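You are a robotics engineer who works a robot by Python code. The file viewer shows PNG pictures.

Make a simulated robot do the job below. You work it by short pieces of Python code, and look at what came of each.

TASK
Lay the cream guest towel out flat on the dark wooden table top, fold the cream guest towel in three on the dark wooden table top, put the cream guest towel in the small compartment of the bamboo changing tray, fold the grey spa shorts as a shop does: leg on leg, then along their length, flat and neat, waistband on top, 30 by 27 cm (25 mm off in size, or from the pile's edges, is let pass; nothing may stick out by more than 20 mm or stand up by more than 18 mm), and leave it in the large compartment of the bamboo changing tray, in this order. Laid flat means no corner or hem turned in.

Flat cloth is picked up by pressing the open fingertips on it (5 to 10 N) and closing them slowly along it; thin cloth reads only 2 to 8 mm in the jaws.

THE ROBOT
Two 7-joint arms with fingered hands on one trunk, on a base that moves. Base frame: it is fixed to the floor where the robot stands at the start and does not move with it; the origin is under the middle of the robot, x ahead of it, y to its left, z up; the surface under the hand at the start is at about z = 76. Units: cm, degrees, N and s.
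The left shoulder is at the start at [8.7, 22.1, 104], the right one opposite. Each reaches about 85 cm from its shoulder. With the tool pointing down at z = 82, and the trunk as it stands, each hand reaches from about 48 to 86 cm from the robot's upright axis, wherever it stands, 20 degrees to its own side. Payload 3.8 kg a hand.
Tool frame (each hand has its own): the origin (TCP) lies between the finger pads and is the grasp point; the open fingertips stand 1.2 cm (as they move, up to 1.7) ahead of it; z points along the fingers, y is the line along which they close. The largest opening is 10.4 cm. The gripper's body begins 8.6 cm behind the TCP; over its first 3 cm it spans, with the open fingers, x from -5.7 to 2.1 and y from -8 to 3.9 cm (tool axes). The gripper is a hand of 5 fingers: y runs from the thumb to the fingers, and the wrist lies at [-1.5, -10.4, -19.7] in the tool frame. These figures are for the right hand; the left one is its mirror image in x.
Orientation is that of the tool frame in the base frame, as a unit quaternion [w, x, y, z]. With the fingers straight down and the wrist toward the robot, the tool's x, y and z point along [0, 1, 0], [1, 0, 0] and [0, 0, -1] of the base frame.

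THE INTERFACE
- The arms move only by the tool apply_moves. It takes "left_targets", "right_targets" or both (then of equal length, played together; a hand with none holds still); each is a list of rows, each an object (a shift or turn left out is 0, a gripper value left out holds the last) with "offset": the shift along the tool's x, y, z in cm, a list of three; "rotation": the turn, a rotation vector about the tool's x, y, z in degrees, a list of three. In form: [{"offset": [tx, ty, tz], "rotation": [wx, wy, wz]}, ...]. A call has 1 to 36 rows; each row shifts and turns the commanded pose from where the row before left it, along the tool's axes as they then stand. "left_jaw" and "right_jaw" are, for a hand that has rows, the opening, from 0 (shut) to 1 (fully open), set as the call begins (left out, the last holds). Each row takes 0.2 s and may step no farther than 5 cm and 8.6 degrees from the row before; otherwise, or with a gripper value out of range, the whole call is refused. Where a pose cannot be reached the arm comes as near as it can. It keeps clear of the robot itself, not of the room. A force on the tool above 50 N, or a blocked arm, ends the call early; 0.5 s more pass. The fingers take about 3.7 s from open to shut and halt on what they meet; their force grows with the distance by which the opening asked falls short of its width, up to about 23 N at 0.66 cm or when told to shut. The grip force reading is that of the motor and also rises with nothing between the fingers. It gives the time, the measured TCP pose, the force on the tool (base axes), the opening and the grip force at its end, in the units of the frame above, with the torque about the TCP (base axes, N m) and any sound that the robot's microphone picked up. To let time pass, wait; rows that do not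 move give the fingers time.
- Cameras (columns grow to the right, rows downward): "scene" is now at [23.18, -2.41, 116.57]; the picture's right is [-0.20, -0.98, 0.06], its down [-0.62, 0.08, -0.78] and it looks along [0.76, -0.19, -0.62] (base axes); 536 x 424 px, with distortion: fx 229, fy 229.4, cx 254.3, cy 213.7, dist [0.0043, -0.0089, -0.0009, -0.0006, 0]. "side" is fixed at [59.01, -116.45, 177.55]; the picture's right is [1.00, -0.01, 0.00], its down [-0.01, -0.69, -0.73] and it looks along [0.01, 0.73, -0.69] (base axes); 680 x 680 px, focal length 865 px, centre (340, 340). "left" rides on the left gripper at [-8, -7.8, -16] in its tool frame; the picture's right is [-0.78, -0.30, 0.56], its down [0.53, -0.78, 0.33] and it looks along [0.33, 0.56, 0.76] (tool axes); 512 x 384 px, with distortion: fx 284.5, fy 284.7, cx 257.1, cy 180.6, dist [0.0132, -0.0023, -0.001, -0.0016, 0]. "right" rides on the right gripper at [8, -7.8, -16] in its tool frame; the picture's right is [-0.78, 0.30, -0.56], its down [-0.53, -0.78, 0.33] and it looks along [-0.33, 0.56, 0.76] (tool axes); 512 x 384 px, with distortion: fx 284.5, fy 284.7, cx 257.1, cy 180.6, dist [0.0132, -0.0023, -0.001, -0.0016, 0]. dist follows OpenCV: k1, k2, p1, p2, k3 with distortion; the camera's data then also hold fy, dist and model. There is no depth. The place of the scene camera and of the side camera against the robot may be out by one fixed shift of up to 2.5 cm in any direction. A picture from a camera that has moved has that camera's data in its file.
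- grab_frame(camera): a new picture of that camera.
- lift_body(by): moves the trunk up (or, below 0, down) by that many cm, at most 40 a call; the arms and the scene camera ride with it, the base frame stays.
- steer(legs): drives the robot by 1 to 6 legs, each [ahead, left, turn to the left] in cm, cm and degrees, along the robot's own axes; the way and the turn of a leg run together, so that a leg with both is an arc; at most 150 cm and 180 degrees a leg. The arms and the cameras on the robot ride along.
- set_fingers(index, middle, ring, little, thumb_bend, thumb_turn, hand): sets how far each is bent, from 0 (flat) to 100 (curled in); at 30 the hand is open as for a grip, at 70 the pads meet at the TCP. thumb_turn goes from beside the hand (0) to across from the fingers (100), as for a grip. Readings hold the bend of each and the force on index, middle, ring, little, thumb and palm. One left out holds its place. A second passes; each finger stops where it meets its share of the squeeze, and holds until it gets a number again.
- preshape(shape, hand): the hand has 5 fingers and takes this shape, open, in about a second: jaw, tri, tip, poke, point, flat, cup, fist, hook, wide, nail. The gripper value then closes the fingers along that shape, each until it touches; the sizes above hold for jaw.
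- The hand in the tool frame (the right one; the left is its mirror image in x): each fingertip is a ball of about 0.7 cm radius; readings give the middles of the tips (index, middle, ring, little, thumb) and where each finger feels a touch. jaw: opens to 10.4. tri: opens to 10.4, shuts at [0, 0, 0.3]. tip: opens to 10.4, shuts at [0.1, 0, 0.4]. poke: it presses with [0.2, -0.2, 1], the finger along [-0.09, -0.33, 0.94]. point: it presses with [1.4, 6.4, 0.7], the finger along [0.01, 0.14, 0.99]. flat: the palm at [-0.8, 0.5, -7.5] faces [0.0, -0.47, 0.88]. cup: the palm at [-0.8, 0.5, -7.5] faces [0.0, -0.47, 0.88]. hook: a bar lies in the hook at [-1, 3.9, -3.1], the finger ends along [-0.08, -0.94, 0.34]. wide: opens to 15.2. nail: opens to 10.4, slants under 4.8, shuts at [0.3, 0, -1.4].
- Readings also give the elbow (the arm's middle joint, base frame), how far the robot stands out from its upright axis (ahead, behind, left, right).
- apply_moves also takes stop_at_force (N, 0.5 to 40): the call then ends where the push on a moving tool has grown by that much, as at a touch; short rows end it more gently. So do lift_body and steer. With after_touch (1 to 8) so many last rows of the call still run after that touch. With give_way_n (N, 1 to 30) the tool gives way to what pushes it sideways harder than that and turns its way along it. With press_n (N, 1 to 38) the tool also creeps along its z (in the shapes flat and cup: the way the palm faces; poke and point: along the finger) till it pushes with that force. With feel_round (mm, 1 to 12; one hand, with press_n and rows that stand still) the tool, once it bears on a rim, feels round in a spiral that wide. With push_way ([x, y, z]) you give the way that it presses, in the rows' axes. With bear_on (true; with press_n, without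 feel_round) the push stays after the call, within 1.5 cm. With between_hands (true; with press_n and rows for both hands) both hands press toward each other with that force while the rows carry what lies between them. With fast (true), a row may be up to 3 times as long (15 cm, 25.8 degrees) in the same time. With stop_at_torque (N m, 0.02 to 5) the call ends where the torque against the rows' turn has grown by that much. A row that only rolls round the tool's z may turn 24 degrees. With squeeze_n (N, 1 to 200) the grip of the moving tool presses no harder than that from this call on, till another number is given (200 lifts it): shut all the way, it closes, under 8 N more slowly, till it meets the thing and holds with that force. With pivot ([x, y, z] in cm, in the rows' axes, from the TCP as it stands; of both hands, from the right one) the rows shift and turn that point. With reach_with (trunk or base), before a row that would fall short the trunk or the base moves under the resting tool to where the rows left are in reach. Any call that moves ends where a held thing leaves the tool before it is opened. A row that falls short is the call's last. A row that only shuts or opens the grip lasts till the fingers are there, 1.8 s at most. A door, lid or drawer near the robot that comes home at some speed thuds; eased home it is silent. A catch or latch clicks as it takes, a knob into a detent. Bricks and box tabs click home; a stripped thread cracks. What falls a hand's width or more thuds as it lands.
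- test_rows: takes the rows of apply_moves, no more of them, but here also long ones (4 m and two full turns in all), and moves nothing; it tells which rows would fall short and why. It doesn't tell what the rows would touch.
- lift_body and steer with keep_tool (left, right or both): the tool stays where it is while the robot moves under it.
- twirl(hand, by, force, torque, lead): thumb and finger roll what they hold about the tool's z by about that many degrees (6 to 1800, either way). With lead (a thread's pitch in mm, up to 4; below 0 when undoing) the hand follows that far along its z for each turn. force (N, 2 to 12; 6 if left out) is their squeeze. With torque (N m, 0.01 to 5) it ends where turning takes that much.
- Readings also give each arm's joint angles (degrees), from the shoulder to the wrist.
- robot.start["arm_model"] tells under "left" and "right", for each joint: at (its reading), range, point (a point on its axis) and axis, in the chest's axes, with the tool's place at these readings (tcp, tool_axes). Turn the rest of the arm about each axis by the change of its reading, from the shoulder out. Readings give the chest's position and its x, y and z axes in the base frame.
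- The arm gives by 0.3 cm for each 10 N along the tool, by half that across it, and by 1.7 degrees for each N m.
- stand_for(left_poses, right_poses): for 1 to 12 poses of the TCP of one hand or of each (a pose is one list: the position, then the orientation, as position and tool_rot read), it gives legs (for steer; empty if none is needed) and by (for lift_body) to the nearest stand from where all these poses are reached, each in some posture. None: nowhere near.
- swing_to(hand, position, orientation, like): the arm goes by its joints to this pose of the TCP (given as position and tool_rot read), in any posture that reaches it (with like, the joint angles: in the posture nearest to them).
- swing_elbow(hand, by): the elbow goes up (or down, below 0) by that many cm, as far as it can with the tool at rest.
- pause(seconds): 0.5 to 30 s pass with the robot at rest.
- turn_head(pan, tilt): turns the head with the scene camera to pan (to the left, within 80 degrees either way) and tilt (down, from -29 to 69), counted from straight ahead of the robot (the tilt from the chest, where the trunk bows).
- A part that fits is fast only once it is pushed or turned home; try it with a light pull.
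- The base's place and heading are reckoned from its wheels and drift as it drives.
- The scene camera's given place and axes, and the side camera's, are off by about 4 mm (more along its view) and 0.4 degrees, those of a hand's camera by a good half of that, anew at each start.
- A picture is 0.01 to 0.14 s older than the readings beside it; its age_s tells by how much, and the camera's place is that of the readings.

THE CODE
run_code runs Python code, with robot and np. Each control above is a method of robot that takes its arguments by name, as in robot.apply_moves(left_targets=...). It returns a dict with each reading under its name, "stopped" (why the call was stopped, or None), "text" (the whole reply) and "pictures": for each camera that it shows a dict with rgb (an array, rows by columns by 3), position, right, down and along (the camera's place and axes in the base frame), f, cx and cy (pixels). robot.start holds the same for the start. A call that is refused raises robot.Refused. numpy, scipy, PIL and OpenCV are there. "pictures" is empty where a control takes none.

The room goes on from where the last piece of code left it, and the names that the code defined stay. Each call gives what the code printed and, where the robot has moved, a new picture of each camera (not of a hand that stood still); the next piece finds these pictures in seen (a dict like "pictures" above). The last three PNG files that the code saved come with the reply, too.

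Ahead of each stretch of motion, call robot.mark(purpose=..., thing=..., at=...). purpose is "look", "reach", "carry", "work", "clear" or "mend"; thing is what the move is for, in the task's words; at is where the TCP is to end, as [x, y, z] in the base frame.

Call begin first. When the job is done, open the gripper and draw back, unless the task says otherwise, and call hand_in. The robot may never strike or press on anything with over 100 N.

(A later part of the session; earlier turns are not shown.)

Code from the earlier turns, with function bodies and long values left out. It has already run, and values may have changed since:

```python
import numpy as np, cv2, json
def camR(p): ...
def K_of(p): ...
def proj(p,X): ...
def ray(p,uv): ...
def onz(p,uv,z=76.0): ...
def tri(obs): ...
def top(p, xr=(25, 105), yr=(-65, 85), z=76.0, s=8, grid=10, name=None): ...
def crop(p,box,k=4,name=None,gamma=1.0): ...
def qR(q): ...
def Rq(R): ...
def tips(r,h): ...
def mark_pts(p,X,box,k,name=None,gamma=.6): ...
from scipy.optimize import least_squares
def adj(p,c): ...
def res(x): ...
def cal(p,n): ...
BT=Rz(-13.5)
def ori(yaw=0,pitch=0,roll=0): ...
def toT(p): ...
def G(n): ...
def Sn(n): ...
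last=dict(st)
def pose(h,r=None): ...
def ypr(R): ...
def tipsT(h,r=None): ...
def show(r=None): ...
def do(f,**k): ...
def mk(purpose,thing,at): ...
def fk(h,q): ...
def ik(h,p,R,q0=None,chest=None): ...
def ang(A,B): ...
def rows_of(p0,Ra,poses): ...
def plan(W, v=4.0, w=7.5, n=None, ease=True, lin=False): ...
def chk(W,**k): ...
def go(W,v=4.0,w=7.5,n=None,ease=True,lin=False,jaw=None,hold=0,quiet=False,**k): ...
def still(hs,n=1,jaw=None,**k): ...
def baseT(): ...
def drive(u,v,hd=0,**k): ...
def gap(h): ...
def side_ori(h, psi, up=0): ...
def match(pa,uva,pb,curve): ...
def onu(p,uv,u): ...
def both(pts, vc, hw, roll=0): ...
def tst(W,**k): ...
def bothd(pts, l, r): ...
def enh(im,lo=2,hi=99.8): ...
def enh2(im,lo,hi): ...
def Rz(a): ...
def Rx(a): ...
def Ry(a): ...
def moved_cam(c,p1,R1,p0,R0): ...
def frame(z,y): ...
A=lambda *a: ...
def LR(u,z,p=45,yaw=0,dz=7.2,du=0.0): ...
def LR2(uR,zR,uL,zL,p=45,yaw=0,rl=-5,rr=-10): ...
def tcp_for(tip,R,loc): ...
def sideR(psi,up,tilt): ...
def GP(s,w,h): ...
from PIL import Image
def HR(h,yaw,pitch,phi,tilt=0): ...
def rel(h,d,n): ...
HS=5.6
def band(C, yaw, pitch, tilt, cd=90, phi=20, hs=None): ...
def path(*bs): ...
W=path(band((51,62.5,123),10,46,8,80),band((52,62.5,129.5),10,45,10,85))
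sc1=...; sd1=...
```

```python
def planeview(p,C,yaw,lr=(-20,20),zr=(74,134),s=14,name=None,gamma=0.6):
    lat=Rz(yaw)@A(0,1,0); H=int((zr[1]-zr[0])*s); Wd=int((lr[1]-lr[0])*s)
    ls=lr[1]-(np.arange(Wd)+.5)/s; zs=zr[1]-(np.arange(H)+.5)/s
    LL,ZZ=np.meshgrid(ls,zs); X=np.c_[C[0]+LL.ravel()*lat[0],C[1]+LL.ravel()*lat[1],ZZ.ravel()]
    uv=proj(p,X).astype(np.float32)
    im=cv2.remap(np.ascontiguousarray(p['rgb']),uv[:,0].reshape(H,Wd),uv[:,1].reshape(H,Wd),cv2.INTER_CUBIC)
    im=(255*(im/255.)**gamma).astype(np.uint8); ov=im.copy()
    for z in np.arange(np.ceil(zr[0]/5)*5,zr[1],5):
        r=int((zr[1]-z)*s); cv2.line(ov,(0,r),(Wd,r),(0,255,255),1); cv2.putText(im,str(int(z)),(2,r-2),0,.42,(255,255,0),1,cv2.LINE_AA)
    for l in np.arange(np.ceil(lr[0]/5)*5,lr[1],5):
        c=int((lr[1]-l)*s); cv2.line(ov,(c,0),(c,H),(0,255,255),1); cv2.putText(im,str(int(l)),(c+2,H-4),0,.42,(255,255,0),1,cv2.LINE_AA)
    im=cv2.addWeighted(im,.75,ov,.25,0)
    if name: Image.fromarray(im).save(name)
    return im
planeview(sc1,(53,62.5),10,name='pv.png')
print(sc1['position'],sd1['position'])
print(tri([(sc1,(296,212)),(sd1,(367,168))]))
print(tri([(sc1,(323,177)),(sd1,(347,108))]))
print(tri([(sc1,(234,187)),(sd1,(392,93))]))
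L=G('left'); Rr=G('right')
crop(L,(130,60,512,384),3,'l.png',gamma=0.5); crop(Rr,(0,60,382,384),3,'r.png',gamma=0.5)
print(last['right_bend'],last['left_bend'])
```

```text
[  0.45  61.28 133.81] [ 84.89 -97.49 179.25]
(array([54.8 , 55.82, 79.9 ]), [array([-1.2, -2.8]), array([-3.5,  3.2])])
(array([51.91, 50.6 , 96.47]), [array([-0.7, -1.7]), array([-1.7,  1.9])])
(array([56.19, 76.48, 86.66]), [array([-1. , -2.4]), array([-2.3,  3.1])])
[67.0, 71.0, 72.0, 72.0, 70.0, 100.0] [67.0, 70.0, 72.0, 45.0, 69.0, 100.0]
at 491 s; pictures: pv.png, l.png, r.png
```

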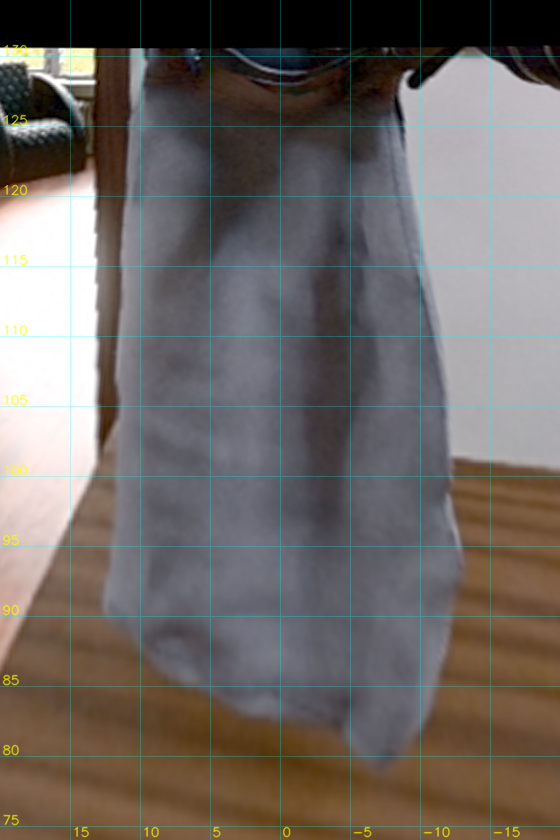

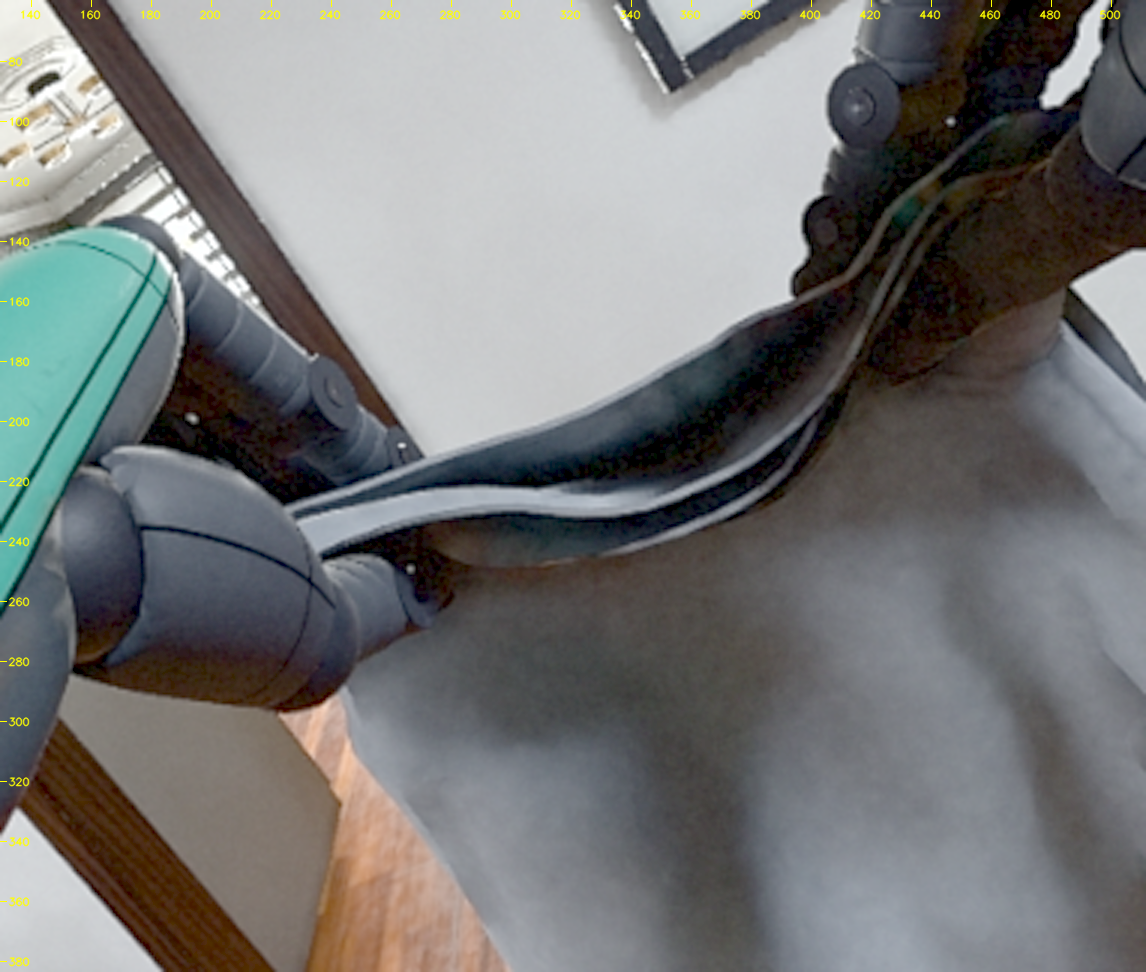

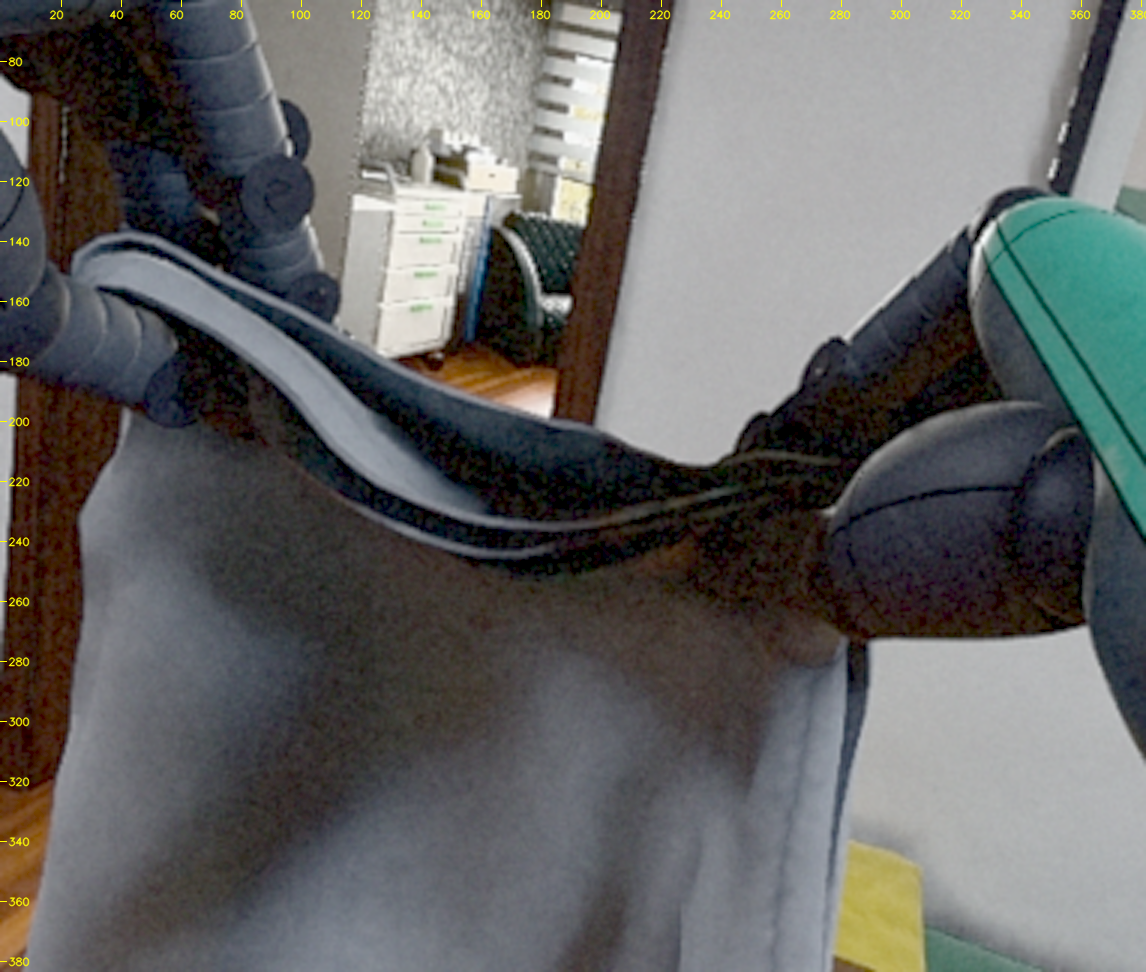

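```python
poly=np.array([(34.9,53.3),(32.3,70.9),(40,72.3),(50,73.5),(61,74.6),(64,73.4),(75,73.3),(78.3,73.1),(81.2,61),(84,47.8),(75,47.7),(65,48.3),(55,49.3),(45,52),(39,53.5)])
from matplotlib.path import Path as MP
gx,gy=np.meshgrid(np.arange(30,86,.25),np.arange(45,77,.25)); PT=np.c_[gx.ravel(),gy.ravel()]; PT=PT[MP(poly).contains_points(PT)]
def foldpk(hd,Lleg,loss=0.6):
    n=np.array([np.cos(np.radians(hd)),np.sin(np.radians(hd))]); hm=(poly[7]+poly[9])/2
    d0=hm@n-Lleg+loss/2
    f=lambda P:np.where((P@n<d0)[:,None],P+2*(d0-P@n)[:,None]*n,P)
    return f(PT),f(poly),n,d0
def ext(P,a):
    c,s=np.cos(np.radians(a)),np.sin(np.radians(a)); x=P@[c,s]; y=P@[-s,c]; return np.ptp(x)+.5,np.ptp(y)+.25
for hd in(13,10,7,4,1):
  for Lg in(24,25,26,27):
    P,pl_,n,d0=foldpk(hd,Lg)
    aa=np.arange(-20,40,1.); ar=[np.prod(ext(P,a)) for a in aa]; am=aa[np.argmin(ar)]
    w_,v_=np.linalg.eigh(np.cov(P.T)); ap=(np.degrees(np.arctan2(v_[1,1],v_[0,1]))+45)%90-45
    f=lambda a:'%.1fx%.1f'%ext(P,a)
    print(hd,Lg,'| minarea',am,f(am),'| pca %.0f'%ap,f(ap),'| fold',f(hd),'| hem',f(12.7),'| axis',f(8.5),'| side',f(0),'| band corners',np.round(pl_[:2],1).tolist())
```

```text
Traceback (most recent call last):
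  File "code178", line 2, in <module>
    from matplotlib.path import Path as MP
ModuleNotFoundError: No module named 'matplotlib'
at 491 s; pictures: none, as the robot has not moved
```

```python
gx,gy=np.meshgrid(np.arange(30,86,.25),np.arange(45,77,.25)); PT=np.c_[gx.ravel(),gy.ravel()]
cnt=poly.astype(np.float32).reshape(-1,1,2)
PT=PT[[cv2.pointPolygonTest(cnt,(float(a),float(b)),False)>=0 for a,b in PT]]
def foldpk(hd,Lleg,loss=0.6):
    n=np.array([np.cos(np.radians(hd)),np.sin(np.radians(hd))]); hm=(poly[7]+poly[9])/2
    d0=hm@n-Lleg+loss/2
    f=lambda P:np.where((P@n<d0)[:,None],P+2*(d0-P@n)[:,None]*n,P)
    return f(PT),f(poly),n,d0
def ext(P,a):
    c,s=np.cos(np.radians(a)),np.sin(np.radians(a)); x=P@[c,s]; y=P@[-s,c]; return np.ptp(x)+.5,np.ptp(y)+.25
for hd in(13,10,7,4,1):
  for Lg in(24,25,26,27):
    P,pl_,n,d0=foldpk(hd,Lg)
    aa=np.arange(-20,40,1.); ar=[np.prod(ext(P,a)) for a in aa]; am=aa[np.argmin(ar)]
    w_,v_=np.linalg.eigh(np.cov(P.T)); ap=(np.degrees(np.arctan2(v_[1,1],v_[0,1]))+45)%90-45
    f=lambda a:'%.1fx%.1f'%ext(P,a)
    print(hd,Lg,'| minarea',am,f(am),'| pca %.0f'%ap,f(ap),'| fold',f(hd),'| hem',f(12.7),'| axis',f(8.5),'| side',f(0),'| band',np.round(pl_[:2],1).tolist())
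```

```text
13 24 | minarea 13.0 24.4x34.1 | pca 27 28.1x36.8 | fold 24.4x34.1 | hem 24.5x34.1 | axis 26.5x33.8 | side 30.5x32.9 | band [[79.7, 63.6], [74.3, 80.6]]
13 25 | minarea 13.0 25.4x34.1 | pca 35 30.4x39.1 | fold 25.4x34.1 | hem 25.5x34.1 | axis 27.5x33.6 | side 31.5x32.4 | band [[77.7, 63.2], [72.3, 80.1]]
13 26 | minarea 13.0 26.4x34.1 | pca 42 31.8x40.6 | fold 26.4x34.1 | hem 26.5x34.0 | axis 28.5x33.5 | side 32.5x32.0 | band [[75.8, 62.7], [70.4, 79.7]]
13 27 | minarea 13.0 27.4x34.1 | pca -42 42.1x32.5 | fold 27.4x34.1 | hem 27.5x34.0 | axis 29.5x33.3 | side 33.5x31.5 | band [[73.8, 62.3], [68.4, 79.2]]
10 24 | minarea 10.0 24.7x31.8 | pca 26 29.1x36.1 | fold 24.7x31.8 | hem 24.6x32.2 | axis 25.5x31.6 | side 29.5x31.1 | band [[80.4, 61.3], [76.8, 78.7]]
10 25 | minarea 10.0 25.7x31.8 | pca 35 30.7x38.5 | fold 25.7x31.8 | hem 25.7x32.3 | axis 26.5x31.6 | side 30.5x30.8 | band [[78.4, 61.0], [74.8, 78.4]]
10 26 | minarea 10.0 26.7x31.8 | pca 42 32.1x40.1 | fold 26.7x31.8 | hem 26.6x32.4 | axis 27.5x31.5 | side 31.5x30.4 | band [[76.4, 60.6], [72.9, 78.1]]
10 27 | minarea 10.0 27.7x31.8 | pca -41 41.4x32.8 | fold 27.7x31.8 | hem 27.6x32.4 | axis 28.5x31.5 | side 32.5x30.1 | band [[74.5, 60.3], [70.9, 77.7]]
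7 24 | minarea 7.0 25.4x29.7 | pca 27 30.9x36.2 | fold 25.4x29.7 | hem 26.1x31.8 | axis 25.2x30.2 | side 28.5x29.1 | band [[80.7, 58.9], [79.0, 76.6]]
7 25 | minarea 7.0 26.4x29.7 | pca 36 31.8x38.2 | fold 26.4x29.7 | hem 26.0x31.9 | axis 26.2x30.2 | side 29.5x28.8 | band [[78.7, 58.7], [77.0, 76.4]]
7 26 | minarea 7.0 27.4x29.7 | pca 44 32.5x39.6 | fold 27.4x29.7 | hem 26.9x32.0 | axis 27.2x30.3 | side 30.5x28.6 | band [[76.7, 58.4], [75.0, 76.1]]
7 27 | minarea 7.0 28.4x29.7 | pca -40 40.8x32.9 | fold 28.4x29.7 | hem 27.9x32.2 | axis 28.2x30.3 | side 31.5x28.3 | band [[74.8, 58.2], [73.0, 75.9]]
4 24 | minarea 4.0 26.0x28.3 | pca 33 32.9x36.8 | fold 26.0x28.3 | hem 27.8x31.6 | axis 26.3x30.1 | side 27.8x27.1 | band [[80.7, 56.5], [80.8, 74.3]]
4 25 | minarea 4.0 27.0x28.3 | pca 41 32.8x38.4 | fold 27.0x28.3 | hem 26.8x31.8 | axis 26.6x30.1 | side 28.8x27.0 | band [[78.7, 56.4], [78.8, 74.2]]
4 26 | minarea 4.0 28.0x28.3 | pca -42 39.5x32.6 | fold 28.0x28.3 | hem 27.4x31.9 | axis 27.6x30.2 | side 29.8x27.0 | band [[76.7, 56.2], [76.8, 74.0]]
4 27 | minarea 4.0 29.0x28.3 | pca -37 40.1x32.9 | fold 29.0x28.3 | hem 28.3x32.0 | axis 28.6x30.2 | side 30.8x27.0 | band [[74.7, 56.1], [74.8, 73.9]]
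1 24 | minarea 1.0 26.6x27.3 | pca 41 33.5x37.3 | fold 26.6x27.3 | hem 29.1x31.6 | axis 27.8x30.1 | side 27.0x27.0 | band [[80.2, 54.1], [82.2, 71.8]]
1 25 | minarea 1.0 27.6x27.3 | pca -43 38.3x32.5 | fold 27.6x27.3 | hem 28.1x31.7 | axis 27.1x30.1 | side 28.0x27.0 | band [[78.2, 54.1], [80.2, 71.7]]
1 26 | minarea 1.0 28.6x27.3 | pca -38 39.0x32.8 | fold 28.6x27.3 | hem 27.9x31.9 | axis 28.1x30.2 | side 29.0x27.0 | band [[76.2, 54.0], [78.2, 71.7]]
1 27 | minarea 1.0 29.6x27.3 | pca -33 39.3x32.7 | fold 29.6x27.3 | hem 28.8x31.9 | axis 29.1x30.2 | side 30.0x27.0 | band [[74.2, 54.0], [76.2, 71.7]]
at 491 s; pictures: none, as the robot has not moved
```

```python
print([l for l in last['text'].split('\n') if 'stand' in l or 'out' in l.lower()][:3])
b0,h0=baseT(); print(b0,h0)
def asif(W,bu,bv,bh):
    # poses given for a base at (bu,bv,bh) -> the same relative to the present base
    b,h=baseT(); T=Rz(h-bh)
    return {k:[(b+T@(p-A(bu,bv,0)),T@R) for p,R in ws] for k,ws in W.items()}
for bu in(9,11):
    W=path(band((57,-24.5,132),5,42,13,85),band((66,-24,125),5,42,13,88),band((89,-22,102),5,45,10,90),band((89,-20,95),2,42,3,90),band((80,-18,85),0,32,0,50),band((73,-17,80.5),0,25,0,20))
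    print(bu,tst(asif(W,bu,-23,2),v=4.9,w=8.4))
```

```text
["left joints allow a turn about the tool's z of: [120.0, -120.0]", "right joints allow a turn about the tool's z of: [160.0, -150.0]", 'stands out: [69.0, 34.0, 34.0, 44.0]']
[-13.12  58.23   0.  ] 8.8
27 every row is in reach
left 
9 True
30 every row is in reach
left 
11 True
at 491 s; pictures: scene, side
```

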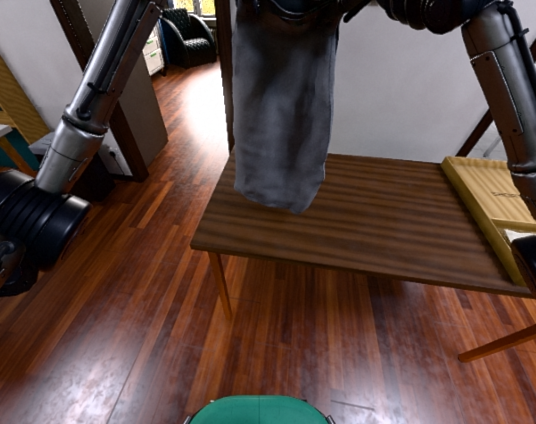

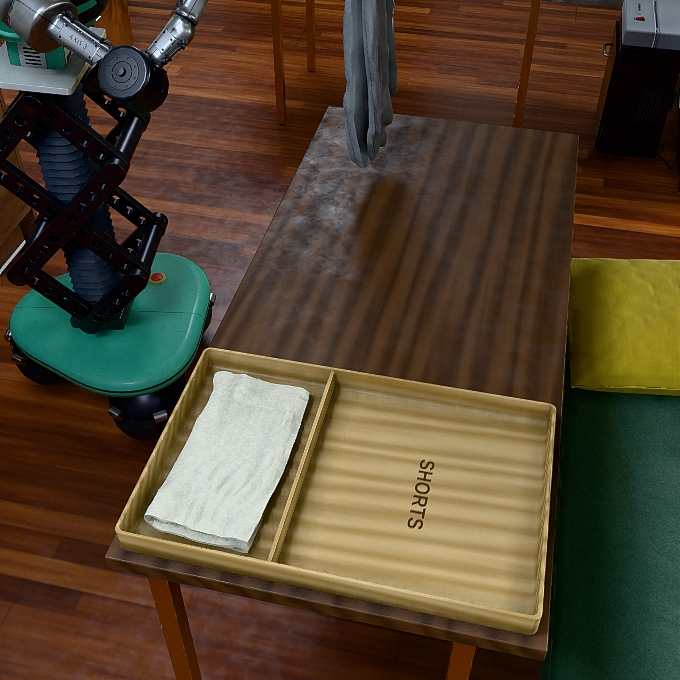

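```python
BU,BV,BH=8.5,-24.5,2
W=asif(path(band((58.5,-25.5,133),5,42,13,88)),BU,BV,BH)
if tst(W,v=1.8):
    mk('carry','grey spa shorts',(58.5,-25.5,133))
    go(W,v=1.8,quiet=True)
    r=drive(BU,BV,BH); show(); print(baseT()); print(gap('left'),gap('right'))
    do(robot.pause,seconds=1.5)
    sd1=G('side'); sc1=G('scene')
    Image.fromarray(sc1['rgb']).resize((1072,848),Image.LANCZOS).save('sc.png')
    crop(sd1,(200,0,600,640),2,'sdc.png',gamma=0.8)
```

```text
11 every row is in reach
left 
t 498.2 stopped None base [1.3, -29.18, -12.1] chest [  7.39 -27.84 121.24]
  left [ 57.55 -23.31 133.66] ypr [-6.7  40.85 -2.77] F [ 0.46 -2.77 -0.7 ] open 0.0 grip 22.7 ff [0.1, 0.0, 0.0, 0.0, 0.1, 0.1] q [79.1, 16.5, -34.3, 120.8, 20.1, -101.8, 41.9]
  right [ 58.38 -34.45 132.43] ypr [-6.73 40.51 37.  ] F [-0.71 -0.48 -0.8 ] open 0.0 grip 10.5 ff [0.1, 0.0, 0.1, 0.1, 0.0, 0.0] q [65.4, 36.2, -24.9, 129.0, 35.2, -77.4, 63.1]
(array([  8.08, -28.07,   0.  ]), 1.4000000000000004)
[1.6  1.71 1.15] [1.59 1.35 0.76]
at 500 s; pictures: scene, right, left, side, sc.png, sdc.png
```

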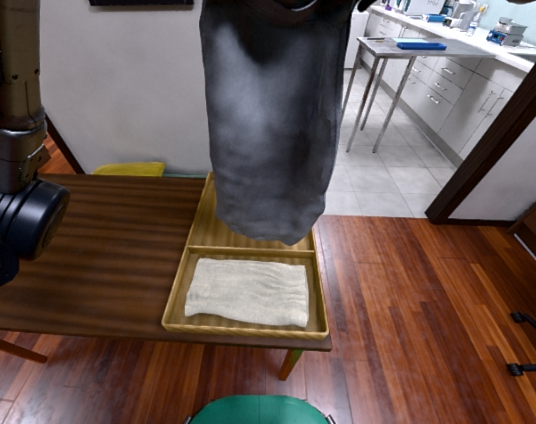

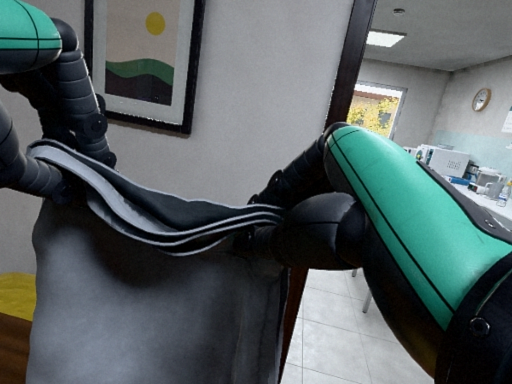

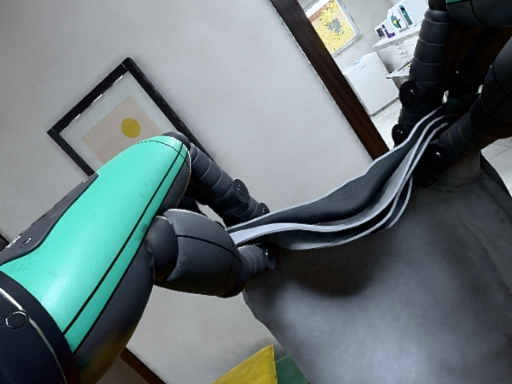

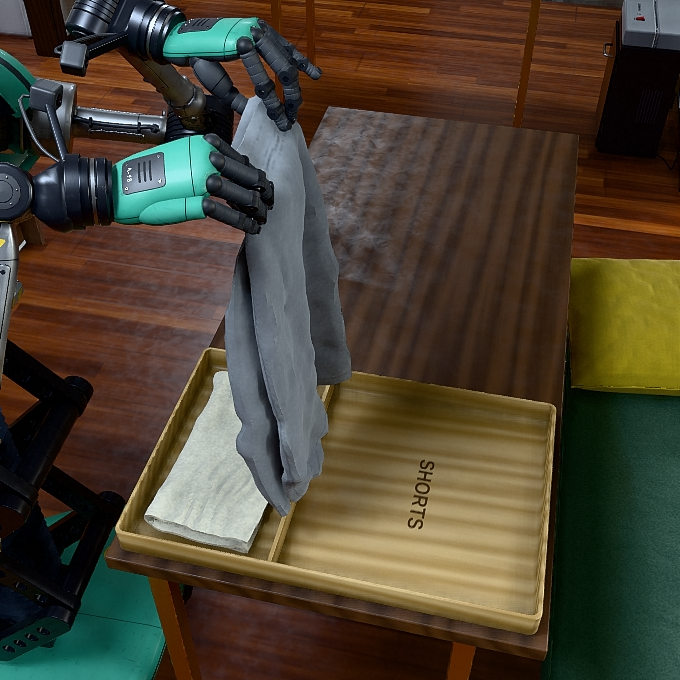

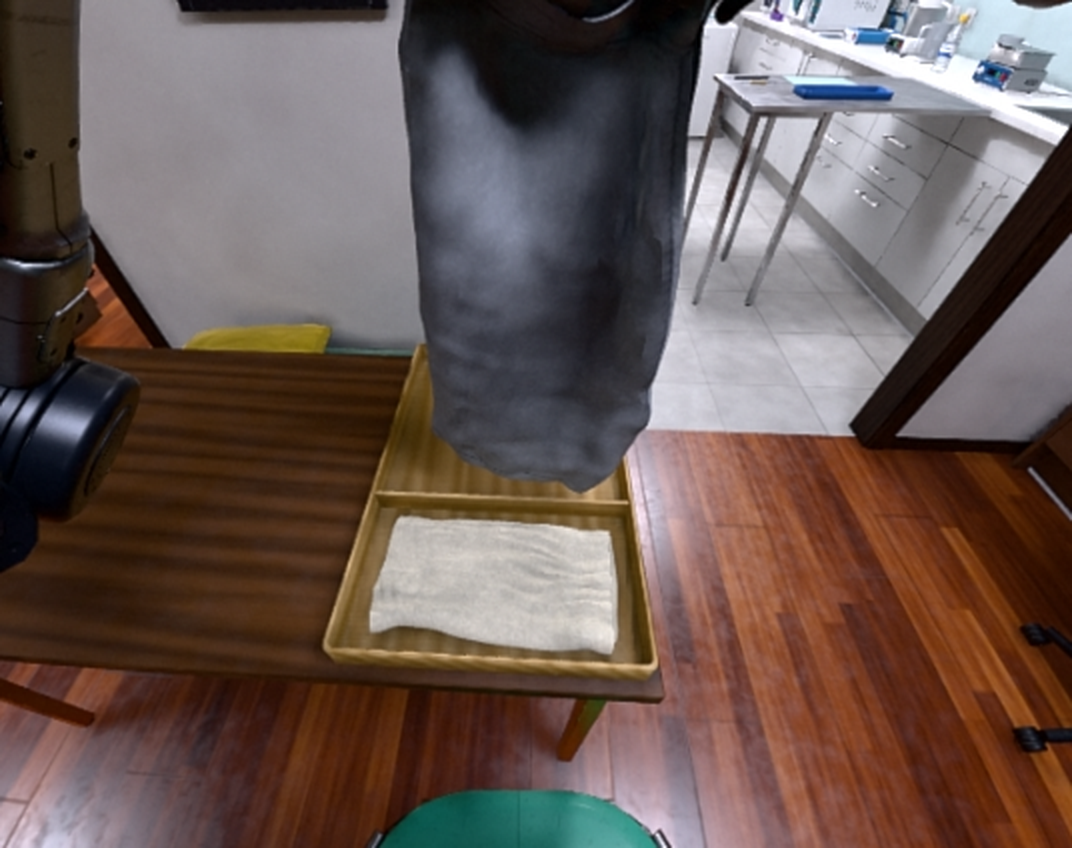

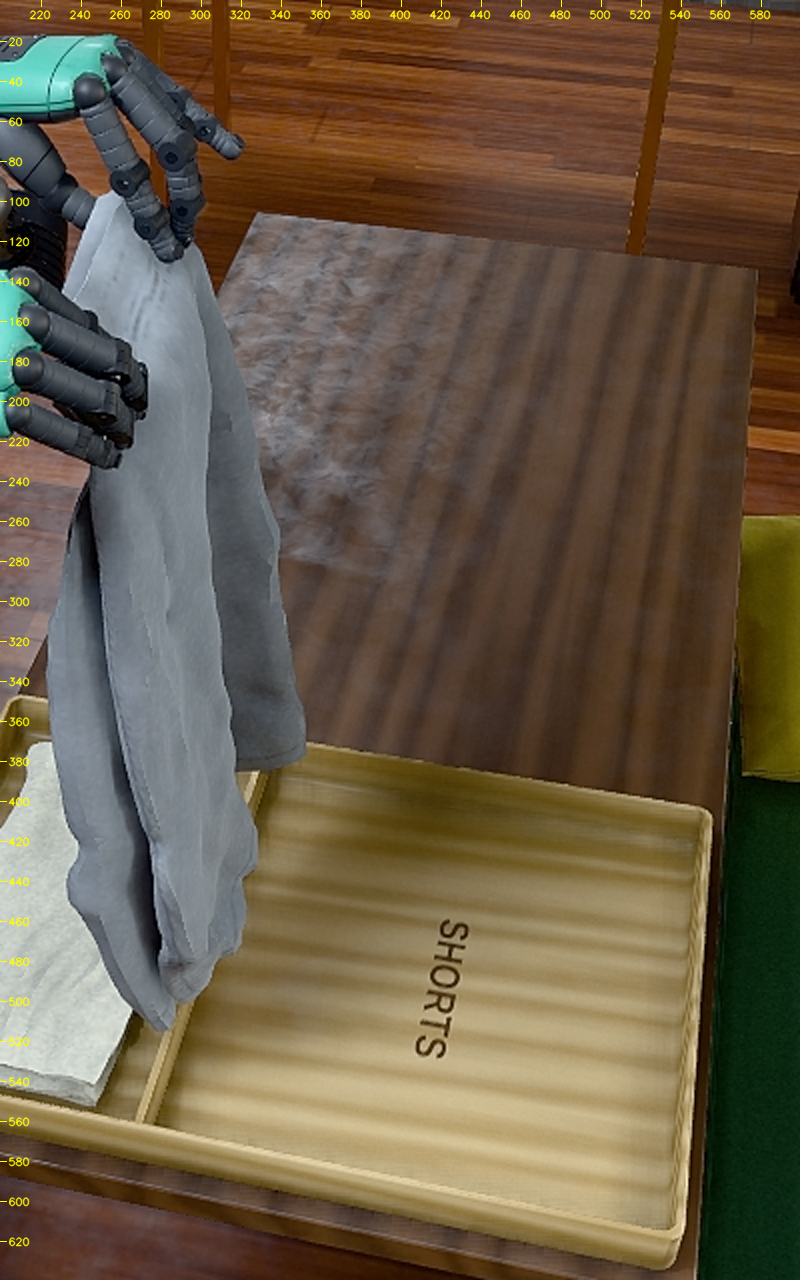

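```python
crop(sc1,(150,160,345,355),6,'scc.png',gamma=0.8)
a=top(sc1,(35,102),(-48,5),80.3,12,5); b=top(sd1,(35,102),(-48,5),80.3,12,5)
Image.fromarray(np.hstack([a,b])).save('tops.png')
crop(sd1,(210,300,380,540),5,'sdc.png',gamma=0.8)
print(np.round(tipsT('left'),1), np.round(proj(sd1,tipsT('left')),0))
print(np.round(tipsT('right'),1), np.round(proj(sd1,tipsT('right')),0))
```

```text
[[ 58.1 -24.2 133.6]
 [ 58.4 -22.6 133.7]
 [ 57.9 -20.8 133.7]
 [ 60.4 -19.5 137.2]
 [ 56.9 -23.5 132.7]] [[244. 140.]
 [252. 131.]
 [252. 123.]
 [278.  88.]
 [236. 143.]]
[[ 59.  -34.  132.7]
 [ 59.4 -35.3 131.7]
 [ 59.  -36.9 131.1]
 [ 59.1 -38.8 131.3]
 [ 57.9 -34.2 131.5]] [[223. 202.]
 [222. 219.]
 [213. 234.]
 [207. 245.]
 [212. 212.]]
at 500 s; pictures: scc.png, tops.png, sdc.png
```

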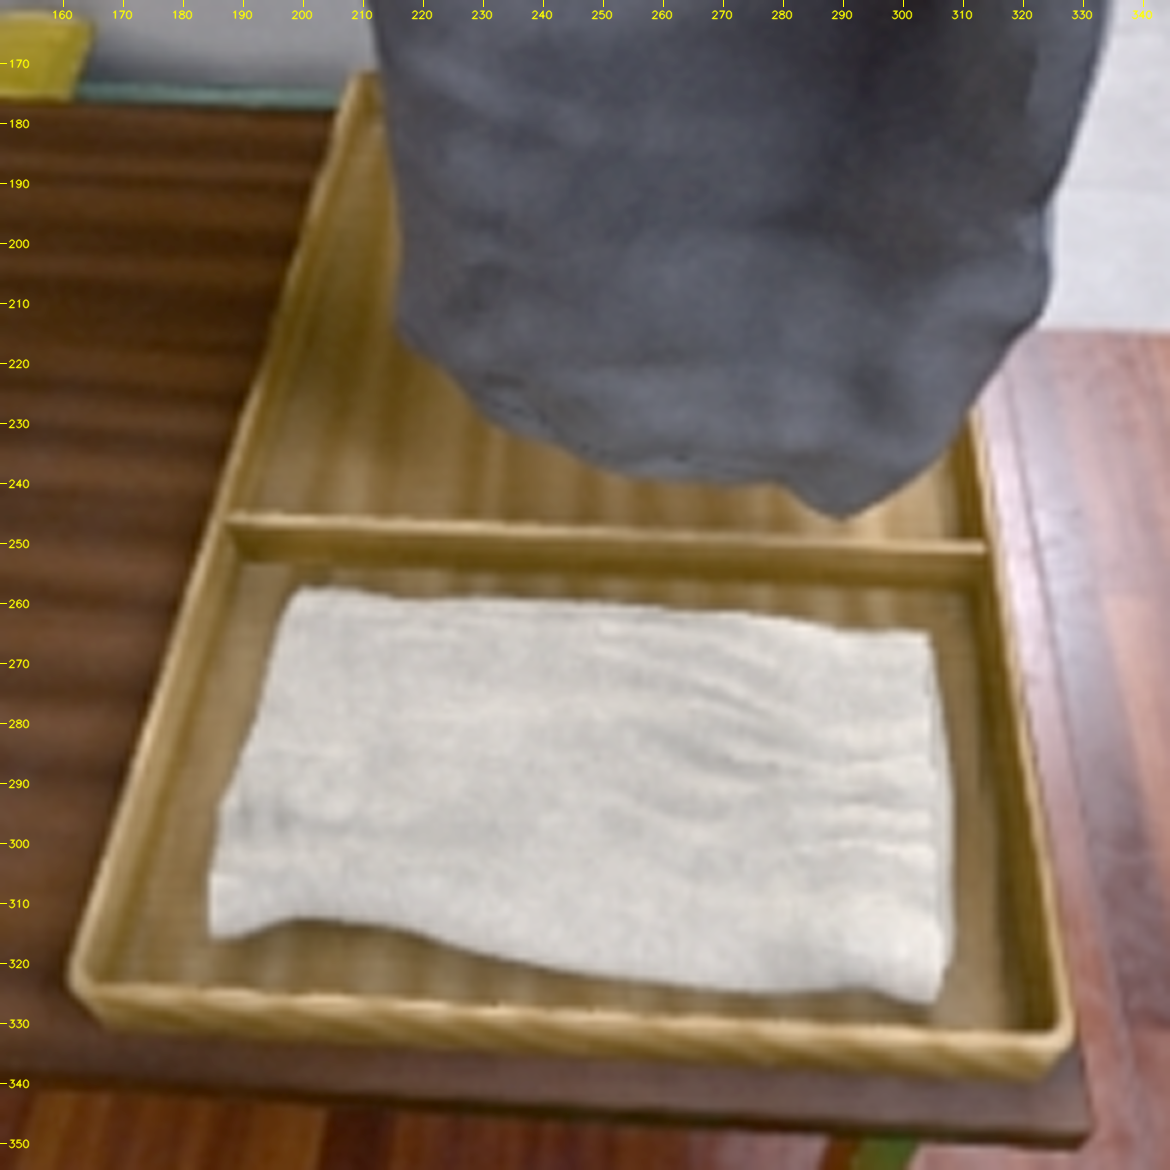

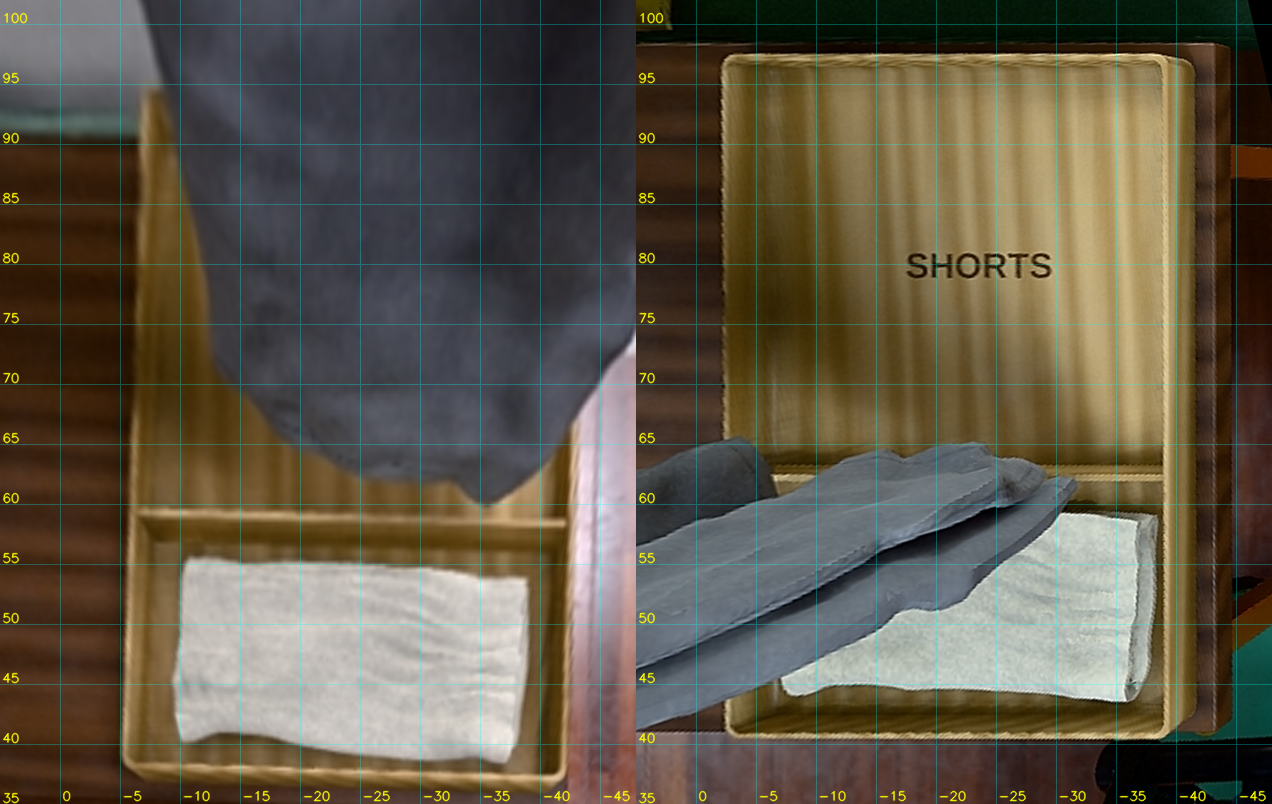

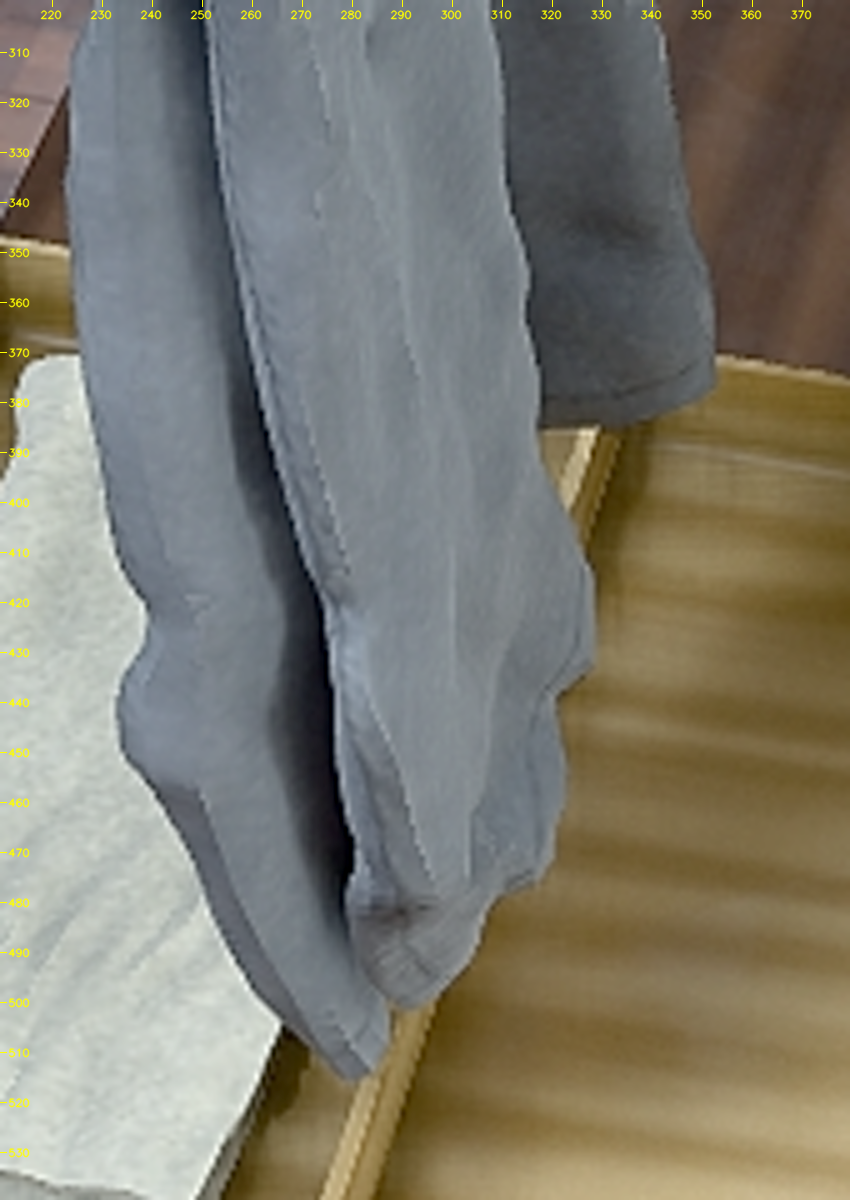

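```python
S=onz(sc1,[(187.5,245.7),(313.8,250.6),(162.3,322.5),(327.2,331.5),(210,172)],80.3)
D=np.array([(62.15,-3.1),(62.4,-38.7),(41.2,-2.9),(41.1,-38.9),(97.0,-2.9)])
tp=np.array([tipsT('left')[3],tipsT('left')[0],tipsT('right')[3]]); tpx=np.array([(316,73),(285,125),(255,228.5)])
def f(x):
    T=Rz(x[3]); g=lambda P:P@T.T+A(x[0],x[1],0)
    return np.r_[(g(S)[:,:2]-D).ravel(),((proj(sd1,g(tp)+A(0,0,x[2]))-tpx)/10).ravel(),x[2]*0.7]
s=least_squares(f,[3,3,0,1]); print(s.x,np.round(s.fun,2)); XF=s.x
```

```text
[2.53 1.67 0.12 1.75] [-0.1   0.02 -0.15 -0.02  0.08  0.2   0.2  -0.09 -0.19 -0.17 -0.03  0.13 -0.07  0.06  0.25 -0.13  0.09]
at 500 s; pictures: none, as the robot has not moved
```

```python
BT0=BT.copy(); BT=BT0@Rz(-XF[3]); OFF=A(XF[0],XF[1],0)
def pose(h,r=None):
    r=r or last
    return BT.T@np.array(r[h+'_position'],float)+OFF, BT.T@qR(r[h+'_tool_rot'])
def G(n):
    p=cal(robot.grab_frame(camera=n)['pictures'][n],n); B,o=(BT0,A(0,0,0)) if n=='side' else (BT,OFF)
    q=dict(p); q['position']=B.T@np.array(p['position'],float)+o
    for k in('right','down','along'): q[k]=B.T@np.array(p[k],float)
    return q
def mk(purpose,thing,at): robot.mark(purpose=purpose,thing=thing,at=[float(a) for a in BT@(np.array(at,float)-OFF)])
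def baseT():
    b=last['robot x, y, heading']; return BT.T@np.array([b[0],b[1],0])+OFF, b[2]+13.5+XF[3]
sd1=G('side'); sc1=G('scene'); show(); print(baseT())
print('near outer',tri([(sc1,(289.5,246)),(sd1,(281,515))]))
print('near bulge',tri([(sc1,(324,210)),(sd1,(235,446))]))
print('inner',tri([(sc1,(216,214)),(sd1,(352,378))]))
for z in(84,86,88,90,92): print(z,np.round(onz(sd1,[(352,378),(320,385),(327,432),(318,475),(293,501)],z)[:,:2],1).tolist())
pl,_=pose('left'); pr,_=pose('right'); C=(pl+pr)/2; print(C)
planeview(sc1,C+A(1.5,0,0),6,zr=(76,136),name='pv.png')
```

```text
t 499.8 stopped None base [1.29, -29.2, -12.1] chest [  8.24 -27.73 121.23]
  left [ 60.75 -20.03 133.67] ypr [-4.98 40.76 -2.69] F [ 0.55 -3.17 -0.7 ] open 0.0 grip 22.7 ff [0.1, 0.0, 0.0, 0.0, 0.0, 0.0] q [79.1, 16.5, -34.3, 120.8, 20.1, -101.8, 41.9]
  right [ 61.98 -31.13 132.42] ypr [-5.09 40.5  37.07] F [-0.38 -0.52 -0.5 ] open 0.0 grip 10.4 ff [0.0, 0.0, 0.1, 0.0, 0.0, 0.0] q [65.4, 36.2, -24.9, 129.0, 35.1, -77.4, 63.1]
(array([ 11.46, -26.16,   0.  ]), np.float64(3.1526470874947425))
near outer (array([ 62.27, -32.1 ,  81.5 ]), [array([1., 1.]), array([ 2.2, -1.9])])
near bulge (array([ 58.53, -36.66, 100.13]), [array([0.3, 0.3]), array([ 0.6, -0.5])])
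inner (array([ 67.2 , -11.42,  88.31]), [array([0.3, 0.3]), array([ 0.5, -0.6])])
84 [[66.3, -7.5], [61.9, -10.0], [65.2, -18.8], [65.8, -26.6], [63.6, -31.6]]
86 [[66.7, -9.4], [62.4, -11.9], [65.6, -20.5], [66.2, -28.1], [64.0, -33.0]]
88 [[67.1, -11.3], [62.9, -13.7], [66.0, -22.1], [66.6, -29.6], [64.5, -34.4]]
90 [[67.5, -13.1], [63.4, -15.5], [66.4, -23.8], [67.0, -31.1], [64.9, -35.7]]
92 [[67.9, -15.0], [63.9, -17.4], [66.8, -25.4], [67.4, -32.6], [65.4, -37.1]]
[ 61.36 -25.58 133.04]
at 501 s; pictures: pv.png
```

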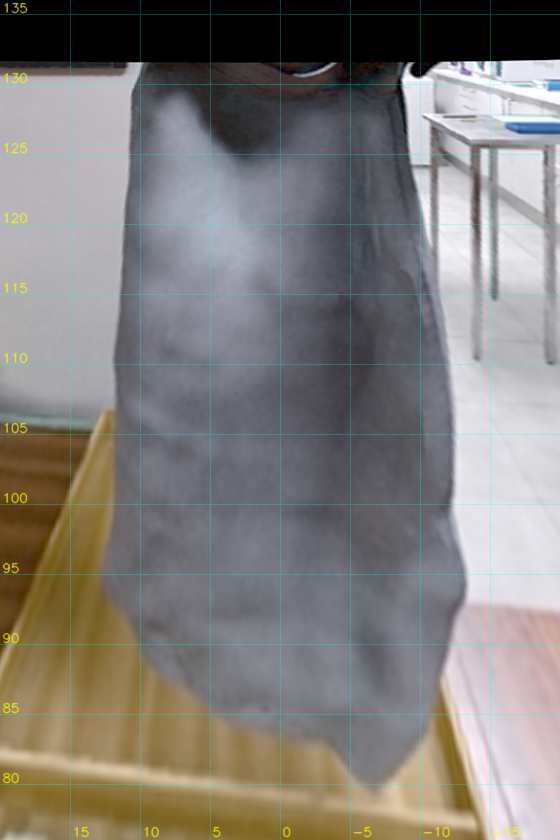

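```python
W=path(band((62.0,-24.6,130.5),10,42,13,88),band((62.6,-24.3,128.3),12,42,13,88),band((65.6,-23.9,124.8),13,42,13,88),band((69,-23.5,121.4),13,42,12,88),band((72.5,-23.1,120.2),12,42,12,88))
if tst(W,v=1.4):
    mk('carry','grey spa shorts',(72.5,-23.1,120.2))
    go(W,v=1.4,hold=1); print(gap('left'),gap('right'))
    sd1=G('side'); sc1=G('scene')
    crop(sc1,(150,120,345,315),6,'scc.png',gamma=0.7); crop(sd1,(260,340,480,590),5,'sdc.png',gamma=0.8)
```

```text
16 every row is in reach
left 
t 504.9 stopped None base [1.29, -29.2, -12.1] chest [  8.24 -27.73 121.26]
  left [ 71.42 -17.59 120.84] ypr [ 1.37 41.04 -4.19] F [ 0.82 -2.99 -1.  ] open 0.0 grip 22.8 ff [0.0, 0.0, 0.1, 0.1, 0.0, 0.0] q [63.1, 23.7, -41.9, 112.5, 6.8, -78.8, 48.1]
  right [ 73.63 -28.56 119.59] ypr [ 1.44 40.71 35.94] F [-0.06 -0.54 -0.1 ] open 0.0 grip 9.7 ff [0.1, 0.0, 0.0, 0.0, 0.0, 0.0] q [52.1, 32.1, -31.3, 109.0, 30.8, -47.3, 49.5]
  err {'left': [0.06, 0.03, 0.06], 'right': [-0.01, 0.02, -0.03]}
[1.6  1.71 1.15] [1.59 1.35 0.76]
at 505 s; pictures: scene, right, left, side, scc.png, sdc.png
```

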